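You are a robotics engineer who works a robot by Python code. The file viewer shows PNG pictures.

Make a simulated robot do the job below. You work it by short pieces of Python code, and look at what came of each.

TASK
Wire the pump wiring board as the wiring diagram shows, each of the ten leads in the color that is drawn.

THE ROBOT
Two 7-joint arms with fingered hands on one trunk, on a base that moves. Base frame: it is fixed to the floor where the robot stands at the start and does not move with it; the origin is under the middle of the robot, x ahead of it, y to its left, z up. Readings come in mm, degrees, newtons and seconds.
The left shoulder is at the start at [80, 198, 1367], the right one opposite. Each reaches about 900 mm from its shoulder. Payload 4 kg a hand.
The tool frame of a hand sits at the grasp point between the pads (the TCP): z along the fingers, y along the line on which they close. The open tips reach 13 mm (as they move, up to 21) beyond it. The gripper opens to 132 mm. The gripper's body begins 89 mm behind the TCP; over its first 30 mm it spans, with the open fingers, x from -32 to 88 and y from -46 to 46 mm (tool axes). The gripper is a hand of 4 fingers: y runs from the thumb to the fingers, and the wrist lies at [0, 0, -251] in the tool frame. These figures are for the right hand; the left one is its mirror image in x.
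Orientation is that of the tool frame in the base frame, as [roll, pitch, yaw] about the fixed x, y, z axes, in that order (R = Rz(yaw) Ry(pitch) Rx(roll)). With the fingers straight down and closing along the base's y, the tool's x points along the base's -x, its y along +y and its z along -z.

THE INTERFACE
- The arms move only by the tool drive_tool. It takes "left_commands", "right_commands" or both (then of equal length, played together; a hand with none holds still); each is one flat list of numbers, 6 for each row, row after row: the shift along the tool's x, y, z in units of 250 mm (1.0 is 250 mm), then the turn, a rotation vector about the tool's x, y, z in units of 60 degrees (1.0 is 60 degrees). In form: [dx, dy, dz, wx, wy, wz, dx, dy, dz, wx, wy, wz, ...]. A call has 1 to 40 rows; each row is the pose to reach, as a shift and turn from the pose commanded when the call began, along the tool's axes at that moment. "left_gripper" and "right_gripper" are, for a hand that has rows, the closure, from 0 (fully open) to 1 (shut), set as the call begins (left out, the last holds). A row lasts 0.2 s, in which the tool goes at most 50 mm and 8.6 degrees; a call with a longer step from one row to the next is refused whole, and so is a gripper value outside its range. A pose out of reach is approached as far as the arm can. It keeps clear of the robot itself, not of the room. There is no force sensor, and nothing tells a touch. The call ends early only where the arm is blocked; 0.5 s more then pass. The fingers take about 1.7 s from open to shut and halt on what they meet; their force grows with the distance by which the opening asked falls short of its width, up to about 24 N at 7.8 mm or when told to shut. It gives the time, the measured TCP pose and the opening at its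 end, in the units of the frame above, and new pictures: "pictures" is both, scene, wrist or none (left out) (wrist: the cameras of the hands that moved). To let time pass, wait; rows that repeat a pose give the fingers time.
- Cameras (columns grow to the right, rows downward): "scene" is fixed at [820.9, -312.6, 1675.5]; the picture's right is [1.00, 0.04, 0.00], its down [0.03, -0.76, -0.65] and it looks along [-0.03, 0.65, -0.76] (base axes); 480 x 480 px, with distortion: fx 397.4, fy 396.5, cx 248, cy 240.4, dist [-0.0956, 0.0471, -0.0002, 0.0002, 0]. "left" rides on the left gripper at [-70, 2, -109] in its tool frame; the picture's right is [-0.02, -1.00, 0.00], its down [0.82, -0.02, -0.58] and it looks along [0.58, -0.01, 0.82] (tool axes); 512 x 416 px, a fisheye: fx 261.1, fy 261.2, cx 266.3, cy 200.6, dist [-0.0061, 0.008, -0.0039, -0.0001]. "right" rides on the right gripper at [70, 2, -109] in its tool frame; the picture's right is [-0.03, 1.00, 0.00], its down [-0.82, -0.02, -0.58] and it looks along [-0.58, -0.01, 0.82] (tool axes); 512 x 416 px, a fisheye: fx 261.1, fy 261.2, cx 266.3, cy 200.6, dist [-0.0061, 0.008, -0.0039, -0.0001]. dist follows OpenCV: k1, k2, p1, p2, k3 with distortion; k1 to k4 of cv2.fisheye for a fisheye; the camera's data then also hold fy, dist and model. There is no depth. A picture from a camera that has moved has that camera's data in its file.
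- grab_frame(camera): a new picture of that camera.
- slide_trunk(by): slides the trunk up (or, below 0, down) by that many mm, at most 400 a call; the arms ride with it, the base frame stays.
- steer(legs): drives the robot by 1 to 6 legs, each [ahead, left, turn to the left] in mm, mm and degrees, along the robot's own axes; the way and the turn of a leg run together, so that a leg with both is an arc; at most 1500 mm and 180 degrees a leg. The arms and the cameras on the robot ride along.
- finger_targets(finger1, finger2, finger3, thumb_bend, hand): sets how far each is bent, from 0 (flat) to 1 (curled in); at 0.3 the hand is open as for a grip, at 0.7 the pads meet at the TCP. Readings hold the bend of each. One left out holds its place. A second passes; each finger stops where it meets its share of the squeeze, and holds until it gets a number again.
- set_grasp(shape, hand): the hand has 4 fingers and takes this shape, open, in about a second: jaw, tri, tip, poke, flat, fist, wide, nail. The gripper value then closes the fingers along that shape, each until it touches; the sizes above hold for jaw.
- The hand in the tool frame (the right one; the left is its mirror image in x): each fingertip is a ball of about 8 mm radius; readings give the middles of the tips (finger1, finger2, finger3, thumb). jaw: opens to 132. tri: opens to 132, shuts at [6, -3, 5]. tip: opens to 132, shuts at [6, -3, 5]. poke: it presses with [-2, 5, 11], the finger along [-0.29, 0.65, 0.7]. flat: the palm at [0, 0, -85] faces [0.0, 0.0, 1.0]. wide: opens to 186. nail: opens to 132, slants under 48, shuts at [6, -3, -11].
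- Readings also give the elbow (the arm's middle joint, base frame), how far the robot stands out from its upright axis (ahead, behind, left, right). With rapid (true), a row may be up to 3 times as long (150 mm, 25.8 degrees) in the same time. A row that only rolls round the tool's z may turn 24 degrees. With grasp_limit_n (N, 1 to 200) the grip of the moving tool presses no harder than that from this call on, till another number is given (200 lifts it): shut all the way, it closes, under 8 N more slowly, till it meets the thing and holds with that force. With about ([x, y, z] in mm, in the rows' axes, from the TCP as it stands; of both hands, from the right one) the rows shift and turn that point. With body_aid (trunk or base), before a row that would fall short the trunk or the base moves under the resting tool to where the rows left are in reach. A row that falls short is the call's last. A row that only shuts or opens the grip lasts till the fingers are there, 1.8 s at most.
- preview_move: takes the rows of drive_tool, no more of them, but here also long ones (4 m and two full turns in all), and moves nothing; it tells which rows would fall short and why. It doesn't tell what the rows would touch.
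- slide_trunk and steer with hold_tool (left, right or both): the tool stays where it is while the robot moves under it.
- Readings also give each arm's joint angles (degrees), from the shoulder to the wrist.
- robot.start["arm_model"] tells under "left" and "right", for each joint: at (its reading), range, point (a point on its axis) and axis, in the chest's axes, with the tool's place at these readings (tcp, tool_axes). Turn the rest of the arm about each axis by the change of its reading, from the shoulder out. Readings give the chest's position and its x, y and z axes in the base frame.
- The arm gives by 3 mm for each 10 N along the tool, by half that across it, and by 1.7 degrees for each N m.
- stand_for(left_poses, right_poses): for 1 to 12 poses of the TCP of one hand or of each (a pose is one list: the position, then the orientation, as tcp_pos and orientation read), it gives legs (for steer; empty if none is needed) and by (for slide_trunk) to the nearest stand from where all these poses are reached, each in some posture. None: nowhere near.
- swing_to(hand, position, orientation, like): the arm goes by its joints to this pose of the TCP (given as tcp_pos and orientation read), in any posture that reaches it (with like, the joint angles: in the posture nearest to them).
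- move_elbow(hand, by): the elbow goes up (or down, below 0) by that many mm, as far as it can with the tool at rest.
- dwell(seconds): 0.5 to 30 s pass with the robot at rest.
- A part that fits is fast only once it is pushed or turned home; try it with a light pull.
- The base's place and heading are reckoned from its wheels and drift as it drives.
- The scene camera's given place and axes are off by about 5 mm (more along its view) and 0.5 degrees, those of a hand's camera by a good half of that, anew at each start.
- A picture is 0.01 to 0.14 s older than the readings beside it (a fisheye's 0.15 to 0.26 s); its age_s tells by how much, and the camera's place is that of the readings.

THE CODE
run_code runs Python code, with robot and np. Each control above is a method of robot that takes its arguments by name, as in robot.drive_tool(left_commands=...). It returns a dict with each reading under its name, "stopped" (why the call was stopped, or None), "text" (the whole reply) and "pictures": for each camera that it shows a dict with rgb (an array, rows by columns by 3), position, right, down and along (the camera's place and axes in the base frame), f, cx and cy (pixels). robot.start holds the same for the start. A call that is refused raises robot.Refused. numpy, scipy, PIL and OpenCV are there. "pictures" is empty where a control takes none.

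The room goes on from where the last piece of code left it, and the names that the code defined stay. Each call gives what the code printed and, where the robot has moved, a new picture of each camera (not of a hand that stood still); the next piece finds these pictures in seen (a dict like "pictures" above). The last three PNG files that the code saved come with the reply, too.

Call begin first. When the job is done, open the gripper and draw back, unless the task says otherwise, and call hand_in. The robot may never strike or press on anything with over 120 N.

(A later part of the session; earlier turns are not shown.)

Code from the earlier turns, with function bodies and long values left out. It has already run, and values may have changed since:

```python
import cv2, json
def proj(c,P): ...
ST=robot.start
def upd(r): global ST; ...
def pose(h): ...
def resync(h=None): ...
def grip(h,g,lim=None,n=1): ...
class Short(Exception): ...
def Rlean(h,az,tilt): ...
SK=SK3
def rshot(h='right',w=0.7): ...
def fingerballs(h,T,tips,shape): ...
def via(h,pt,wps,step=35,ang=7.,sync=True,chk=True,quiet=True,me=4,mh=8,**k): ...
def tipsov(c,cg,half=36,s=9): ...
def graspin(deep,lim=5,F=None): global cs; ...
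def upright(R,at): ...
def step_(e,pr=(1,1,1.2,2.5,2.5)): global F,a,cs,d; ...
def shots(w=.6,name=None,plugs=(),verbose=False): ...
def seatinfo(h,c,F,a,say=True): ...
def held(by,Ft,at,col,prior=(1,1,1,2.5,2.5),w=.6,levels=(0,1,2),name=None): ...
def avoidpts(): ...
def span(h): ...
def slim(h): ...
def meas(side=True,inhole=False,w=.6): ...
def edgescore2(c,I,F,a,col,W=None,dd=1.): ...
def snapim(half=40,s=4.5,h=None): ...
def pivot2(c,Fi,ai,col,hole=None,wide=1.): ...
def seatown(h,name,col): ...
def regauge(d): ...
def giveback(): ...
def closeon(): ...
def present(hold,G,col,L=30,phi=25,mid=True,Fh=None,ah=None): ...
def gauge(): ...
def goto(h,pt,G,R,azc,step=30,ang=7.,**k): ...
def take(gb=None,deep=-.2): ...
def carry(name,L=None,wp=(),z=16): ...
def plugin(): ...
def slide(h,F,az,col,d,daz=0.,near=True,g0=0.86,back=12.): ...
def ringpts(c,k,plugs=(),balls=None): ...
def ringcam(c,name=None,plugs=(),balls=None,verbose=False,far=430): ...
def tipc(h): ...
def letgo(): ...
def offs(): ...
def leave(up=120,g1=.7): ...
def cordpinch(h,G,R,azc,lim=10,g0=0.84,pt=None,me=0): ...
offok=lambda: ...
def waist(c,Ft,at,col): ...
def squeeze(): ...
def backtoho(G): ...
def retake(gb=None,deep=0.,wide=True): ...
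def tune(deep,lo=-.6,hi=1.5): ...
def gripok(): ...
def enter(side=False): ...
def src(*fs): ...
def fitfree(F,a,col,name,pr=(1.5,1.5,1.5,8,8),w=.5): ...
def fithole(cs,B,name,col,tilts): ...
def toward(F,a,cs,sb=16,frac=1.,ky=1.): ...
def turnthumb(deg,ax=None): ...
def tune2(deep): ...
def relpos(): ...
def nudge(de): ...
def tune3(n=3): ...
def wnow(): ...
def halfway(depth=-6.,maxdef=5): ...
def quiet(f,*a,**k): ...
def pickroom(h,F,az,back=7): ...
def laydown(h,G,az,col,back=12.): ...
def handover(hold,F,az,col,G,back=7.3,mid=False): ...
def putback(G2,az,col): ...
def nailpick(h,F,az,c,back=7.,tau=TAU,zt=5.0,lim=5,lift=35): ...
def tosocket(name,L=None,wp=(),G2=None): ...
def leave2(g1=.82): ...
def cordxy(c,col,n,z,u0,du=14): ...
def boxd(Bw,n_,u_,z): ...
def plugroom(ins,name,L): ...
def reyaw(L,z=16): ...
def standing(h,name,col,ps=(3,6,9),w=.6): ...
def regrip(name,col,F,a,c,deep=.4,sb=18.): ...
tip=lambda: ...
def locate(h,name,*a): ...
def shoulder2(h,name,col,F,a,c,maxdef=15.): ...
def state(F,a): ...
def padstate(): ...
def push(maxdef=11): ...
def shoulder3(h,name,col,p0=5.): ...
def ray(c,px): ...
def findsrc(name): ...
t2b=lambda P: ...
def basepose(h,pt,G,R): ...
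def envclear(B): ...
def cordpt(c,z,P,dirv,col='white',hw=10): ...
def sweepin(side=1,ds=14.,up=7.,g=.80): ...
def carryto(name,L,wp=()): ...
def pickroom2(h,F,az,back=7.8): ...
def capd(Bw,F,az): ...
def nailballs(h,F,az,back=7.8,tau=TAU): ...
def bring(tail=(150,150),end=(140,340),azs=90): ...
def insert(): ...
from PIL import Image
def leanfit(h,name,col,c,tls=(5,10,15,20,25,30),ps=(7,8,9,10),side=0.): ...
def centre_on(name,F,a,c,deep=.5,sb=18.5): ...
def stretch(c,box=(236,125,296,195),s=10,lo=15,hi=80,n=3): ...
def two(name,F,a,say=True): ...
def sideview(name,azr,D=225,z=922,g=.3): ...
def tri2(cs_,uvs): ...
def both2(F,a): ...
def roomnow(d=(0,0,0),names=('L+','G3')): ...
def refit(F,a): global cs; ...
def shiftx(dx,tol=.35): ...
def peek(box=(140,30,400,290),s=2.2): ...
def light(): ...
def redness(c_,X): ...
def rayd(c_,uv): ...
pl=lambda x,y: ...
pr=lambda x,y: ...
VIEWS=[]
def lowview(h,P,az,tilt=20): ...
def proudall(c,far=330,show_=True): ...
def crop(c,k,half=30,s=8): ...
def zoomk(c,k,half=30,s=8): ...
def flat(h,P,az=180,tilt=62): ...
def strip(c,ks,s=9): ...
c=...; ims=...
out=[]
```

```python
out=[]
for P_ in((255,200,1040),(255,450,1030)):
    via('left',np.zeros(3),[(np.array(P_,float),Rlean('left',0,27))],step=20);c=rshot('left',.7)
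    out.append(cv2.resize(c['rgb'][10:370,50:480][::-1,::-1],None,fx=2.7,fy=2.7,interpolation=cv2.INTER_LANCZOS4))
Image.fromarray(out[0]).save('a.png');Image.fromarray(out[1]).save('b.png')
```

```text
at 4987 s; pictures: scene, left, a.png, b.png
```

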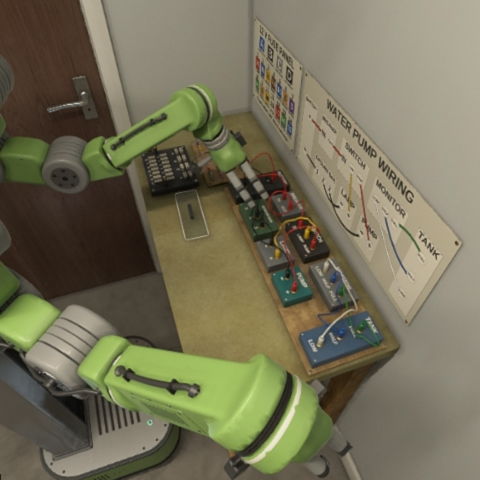

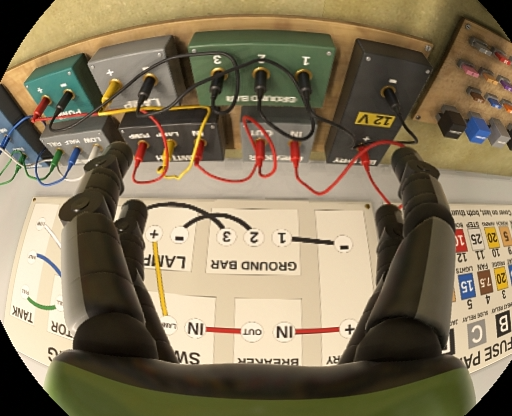

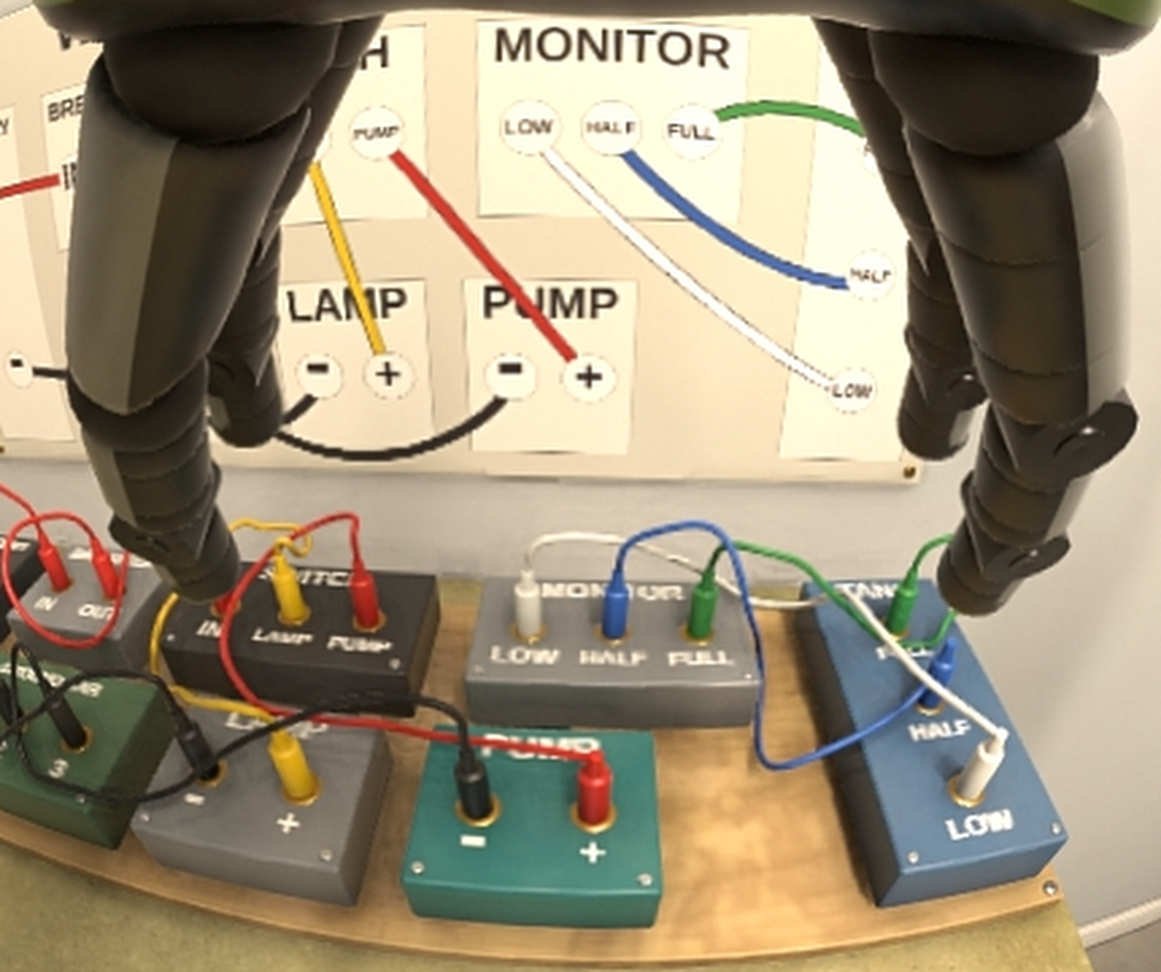

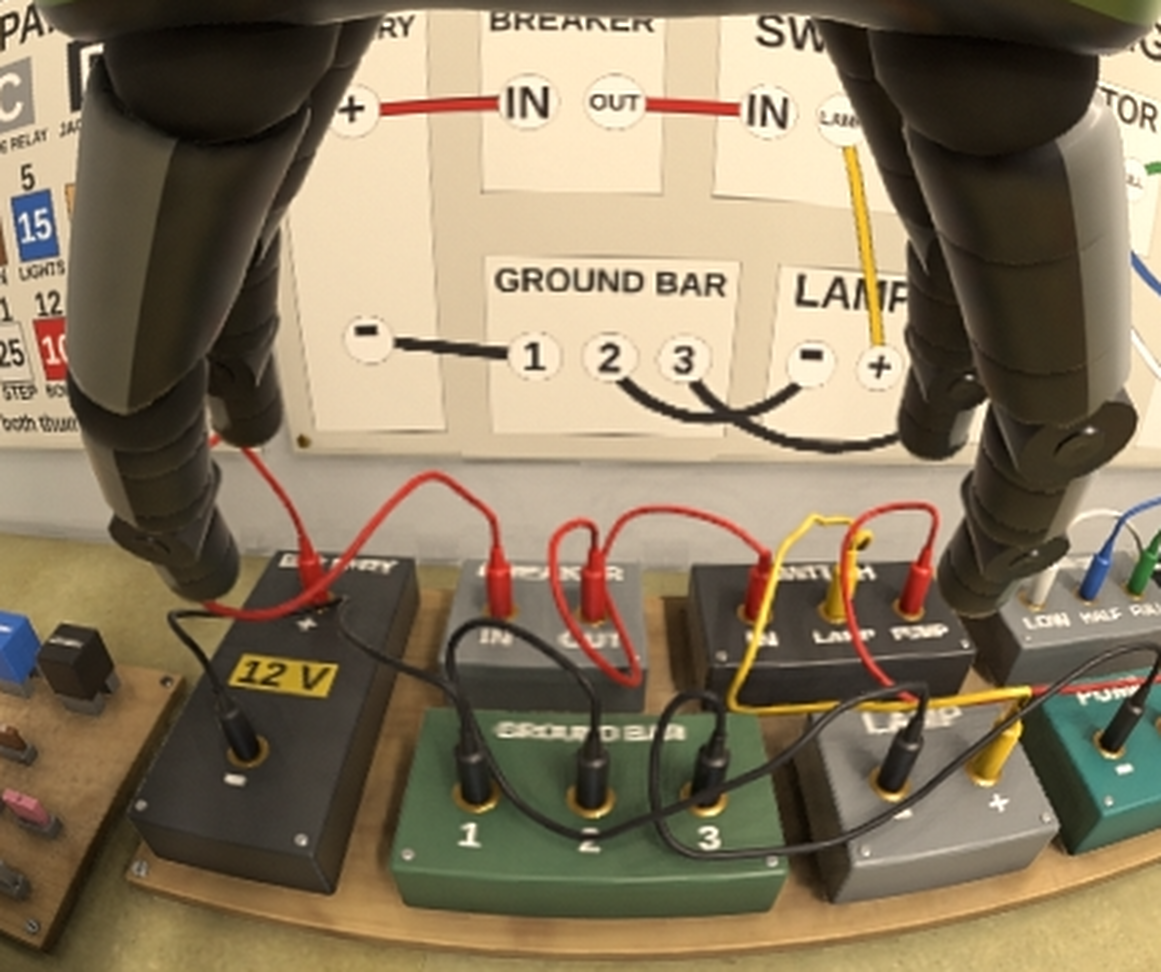

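```python
via('left',np.zeros(3),[(np.array([200,500,1090.]),Rlean('left',0,20))],step=20)
try: via('left',np.zeros(3),[(np.array([110,720,1150.]),Rlean('left',0,15))],step=22)
except Short: print('left stays')
grip('left',0.0,lim=200);grip('right',0.0,lim=200)
upd(robot.dwell(seconds=2.))
now=robot.grab_frame(camera='scene')['pictures']['scene']['rgb'];st=robot.start['pictures']['scene']['rgb']
f=lambda im:cv2.resize(im[100:400,120:410],None,fx=2.8,fy=2.8,interpolation=cv2.INTER_CUBIC)
Image.fromarray(np.hstack([f(st),f(now)])).save('a.png');print(pose('left')[0],pose('right')[0],ST['left_finger_gap'],ST['right_finger_gap'])
```

```text
PREVIEW left 12 left hand would fall short: row 5, 6, 7, 8, 9, 10, 11, 12 (row 5: joint 3, 6 at its end (1 is at the shoulder); short by 11.0 mm and 1.0 degrees; the last pose is in reach with the trunk moved by 100.0 mm; with body_aid the robot looks for a place from which the rows are in reach)
left stays
[ 199.7   499.89 1091.6 ] [ 135.99 -126.56 1098.7 ] 131.7 130.7
at 4993 s; pictures: scene, right, left, a.png
```

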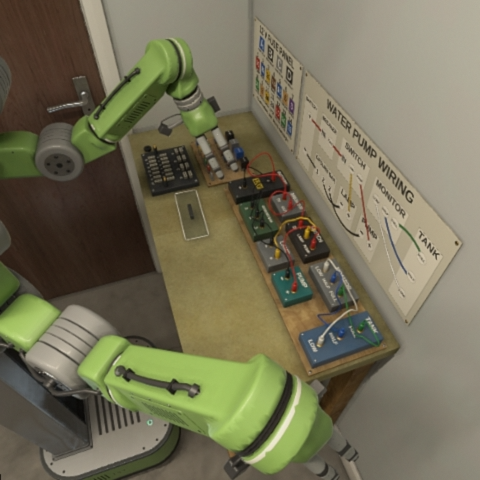

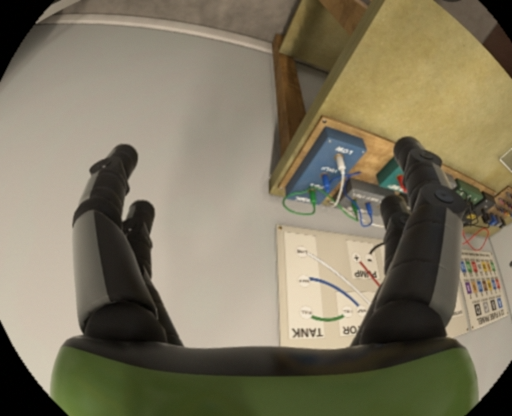

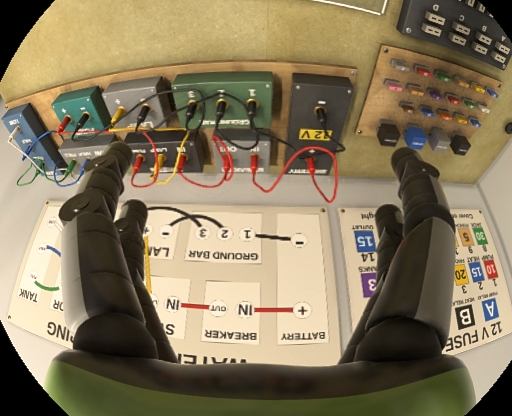

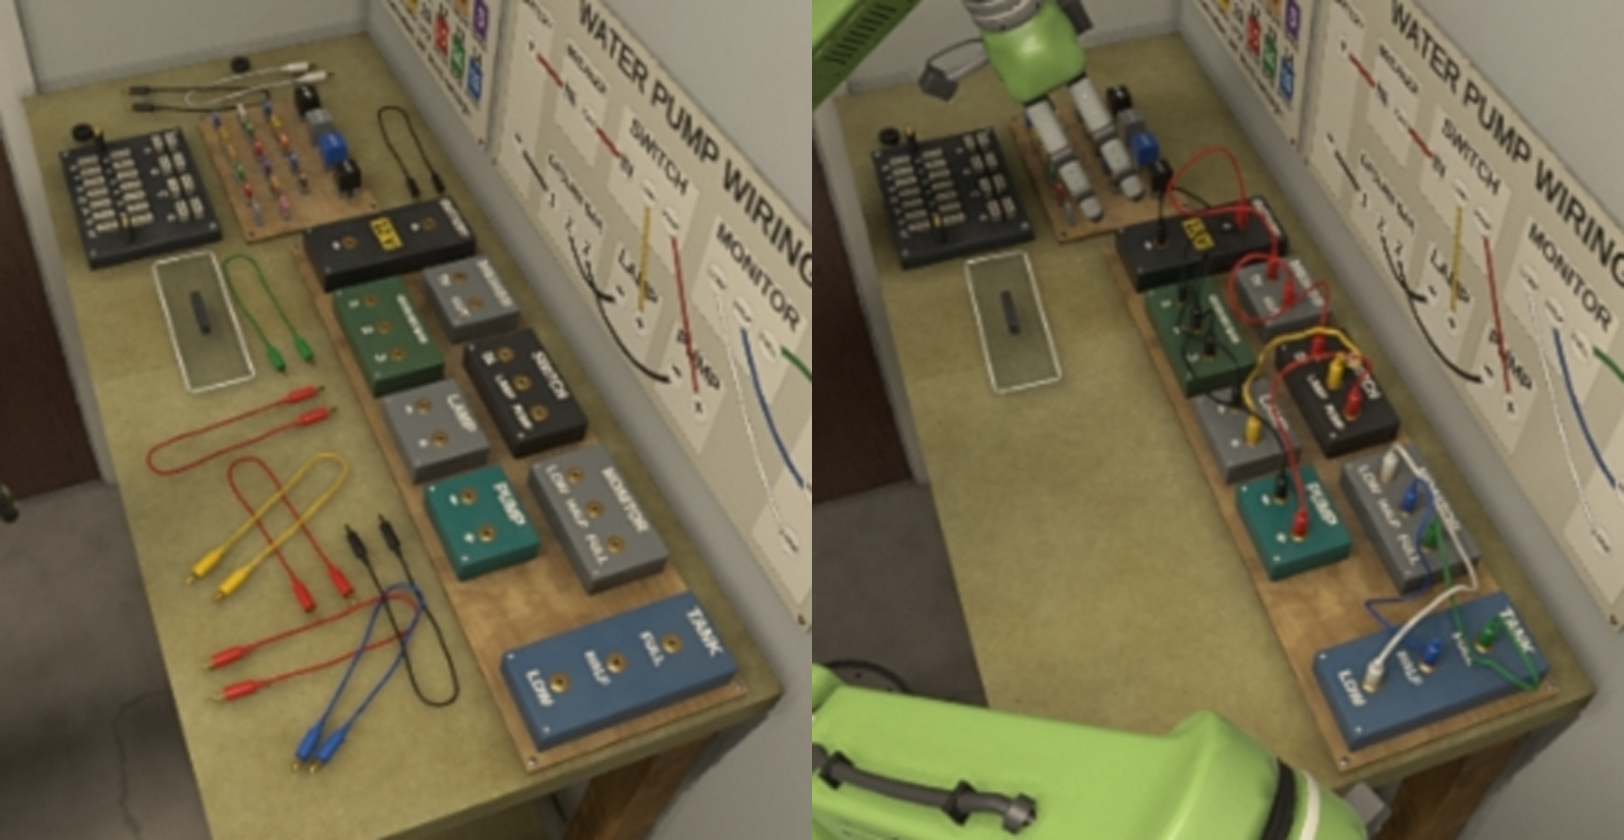

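```python
upd(robot.slide_trunk(by=130));resync();upd(robot.dwell(seconds=2.))
now=robot.grab_frame(camera='scene')['pictures']['scene']['rgb']
f=lambda im:cv2.resize(im[105:250,125:300],None,fx=4.4,fy=4.4,interpolation=cv2.INTER_CUBIC)
Image.fromarray(np.hstack([f(st),f(now)])).save('a.png');print(pose('left')[0],pose('right')[0])
```

```text
[ 200.19  500.02 1193.2 ] [ 134.6 -126.  1198.5]
at 4997 s; pictures: scene, right, left, a.png
```

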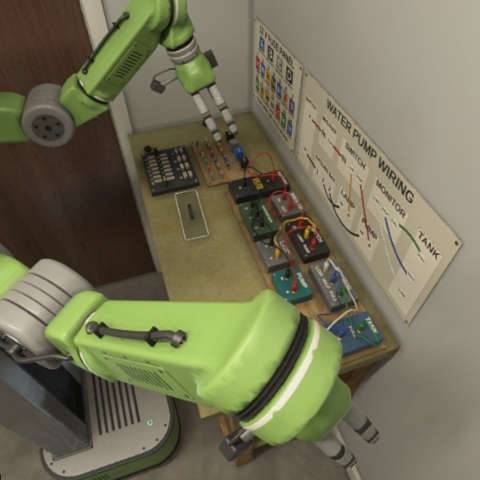

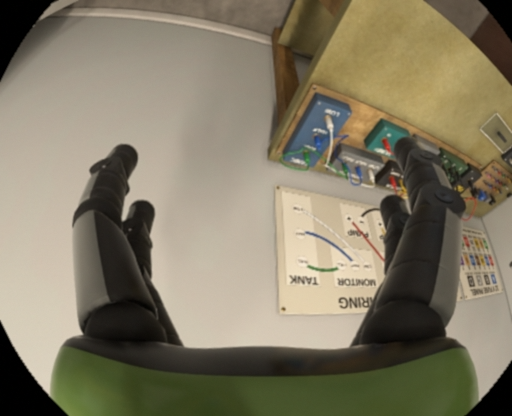

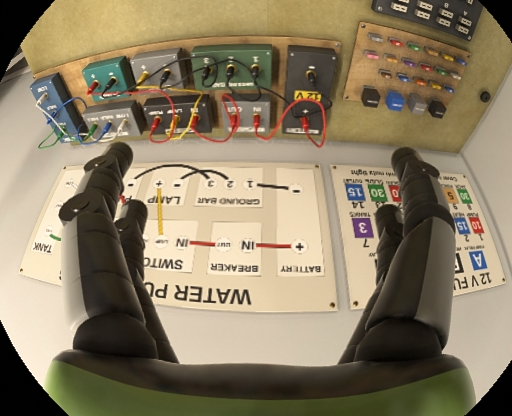

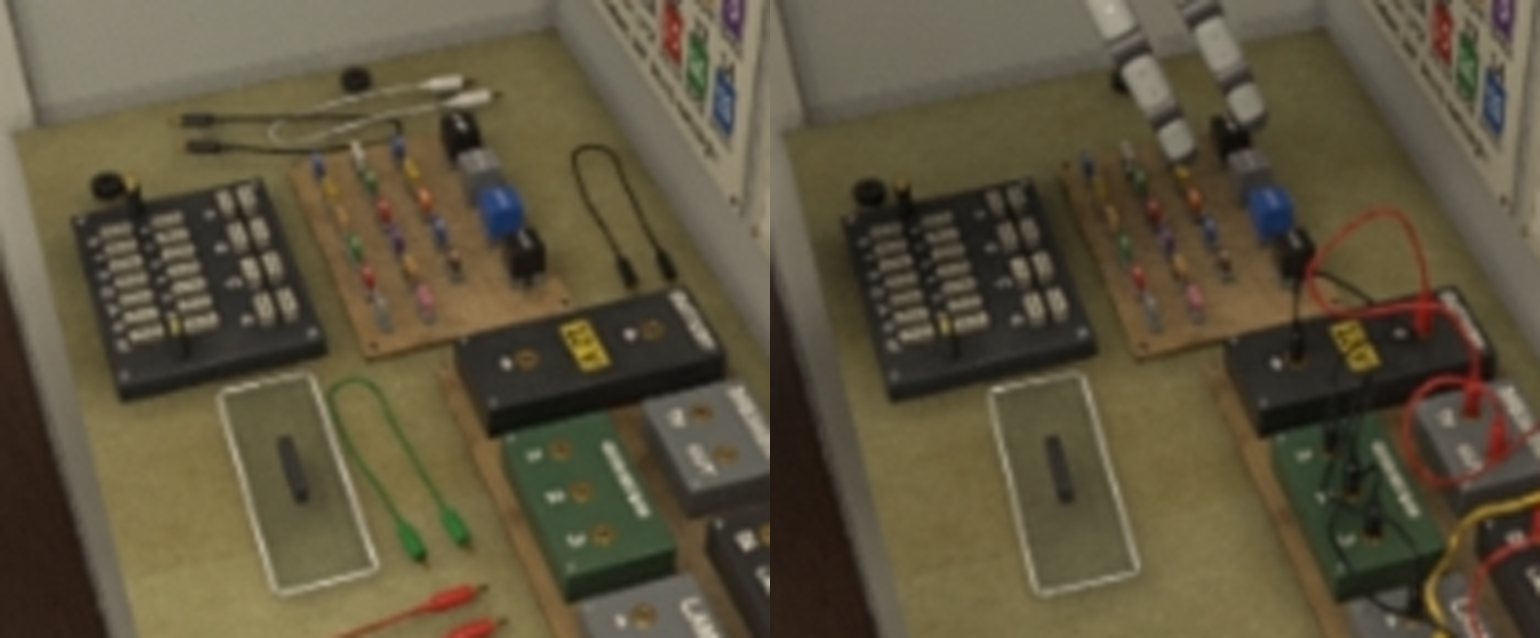

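Request:
hand_in()

```text
Handed in.
```

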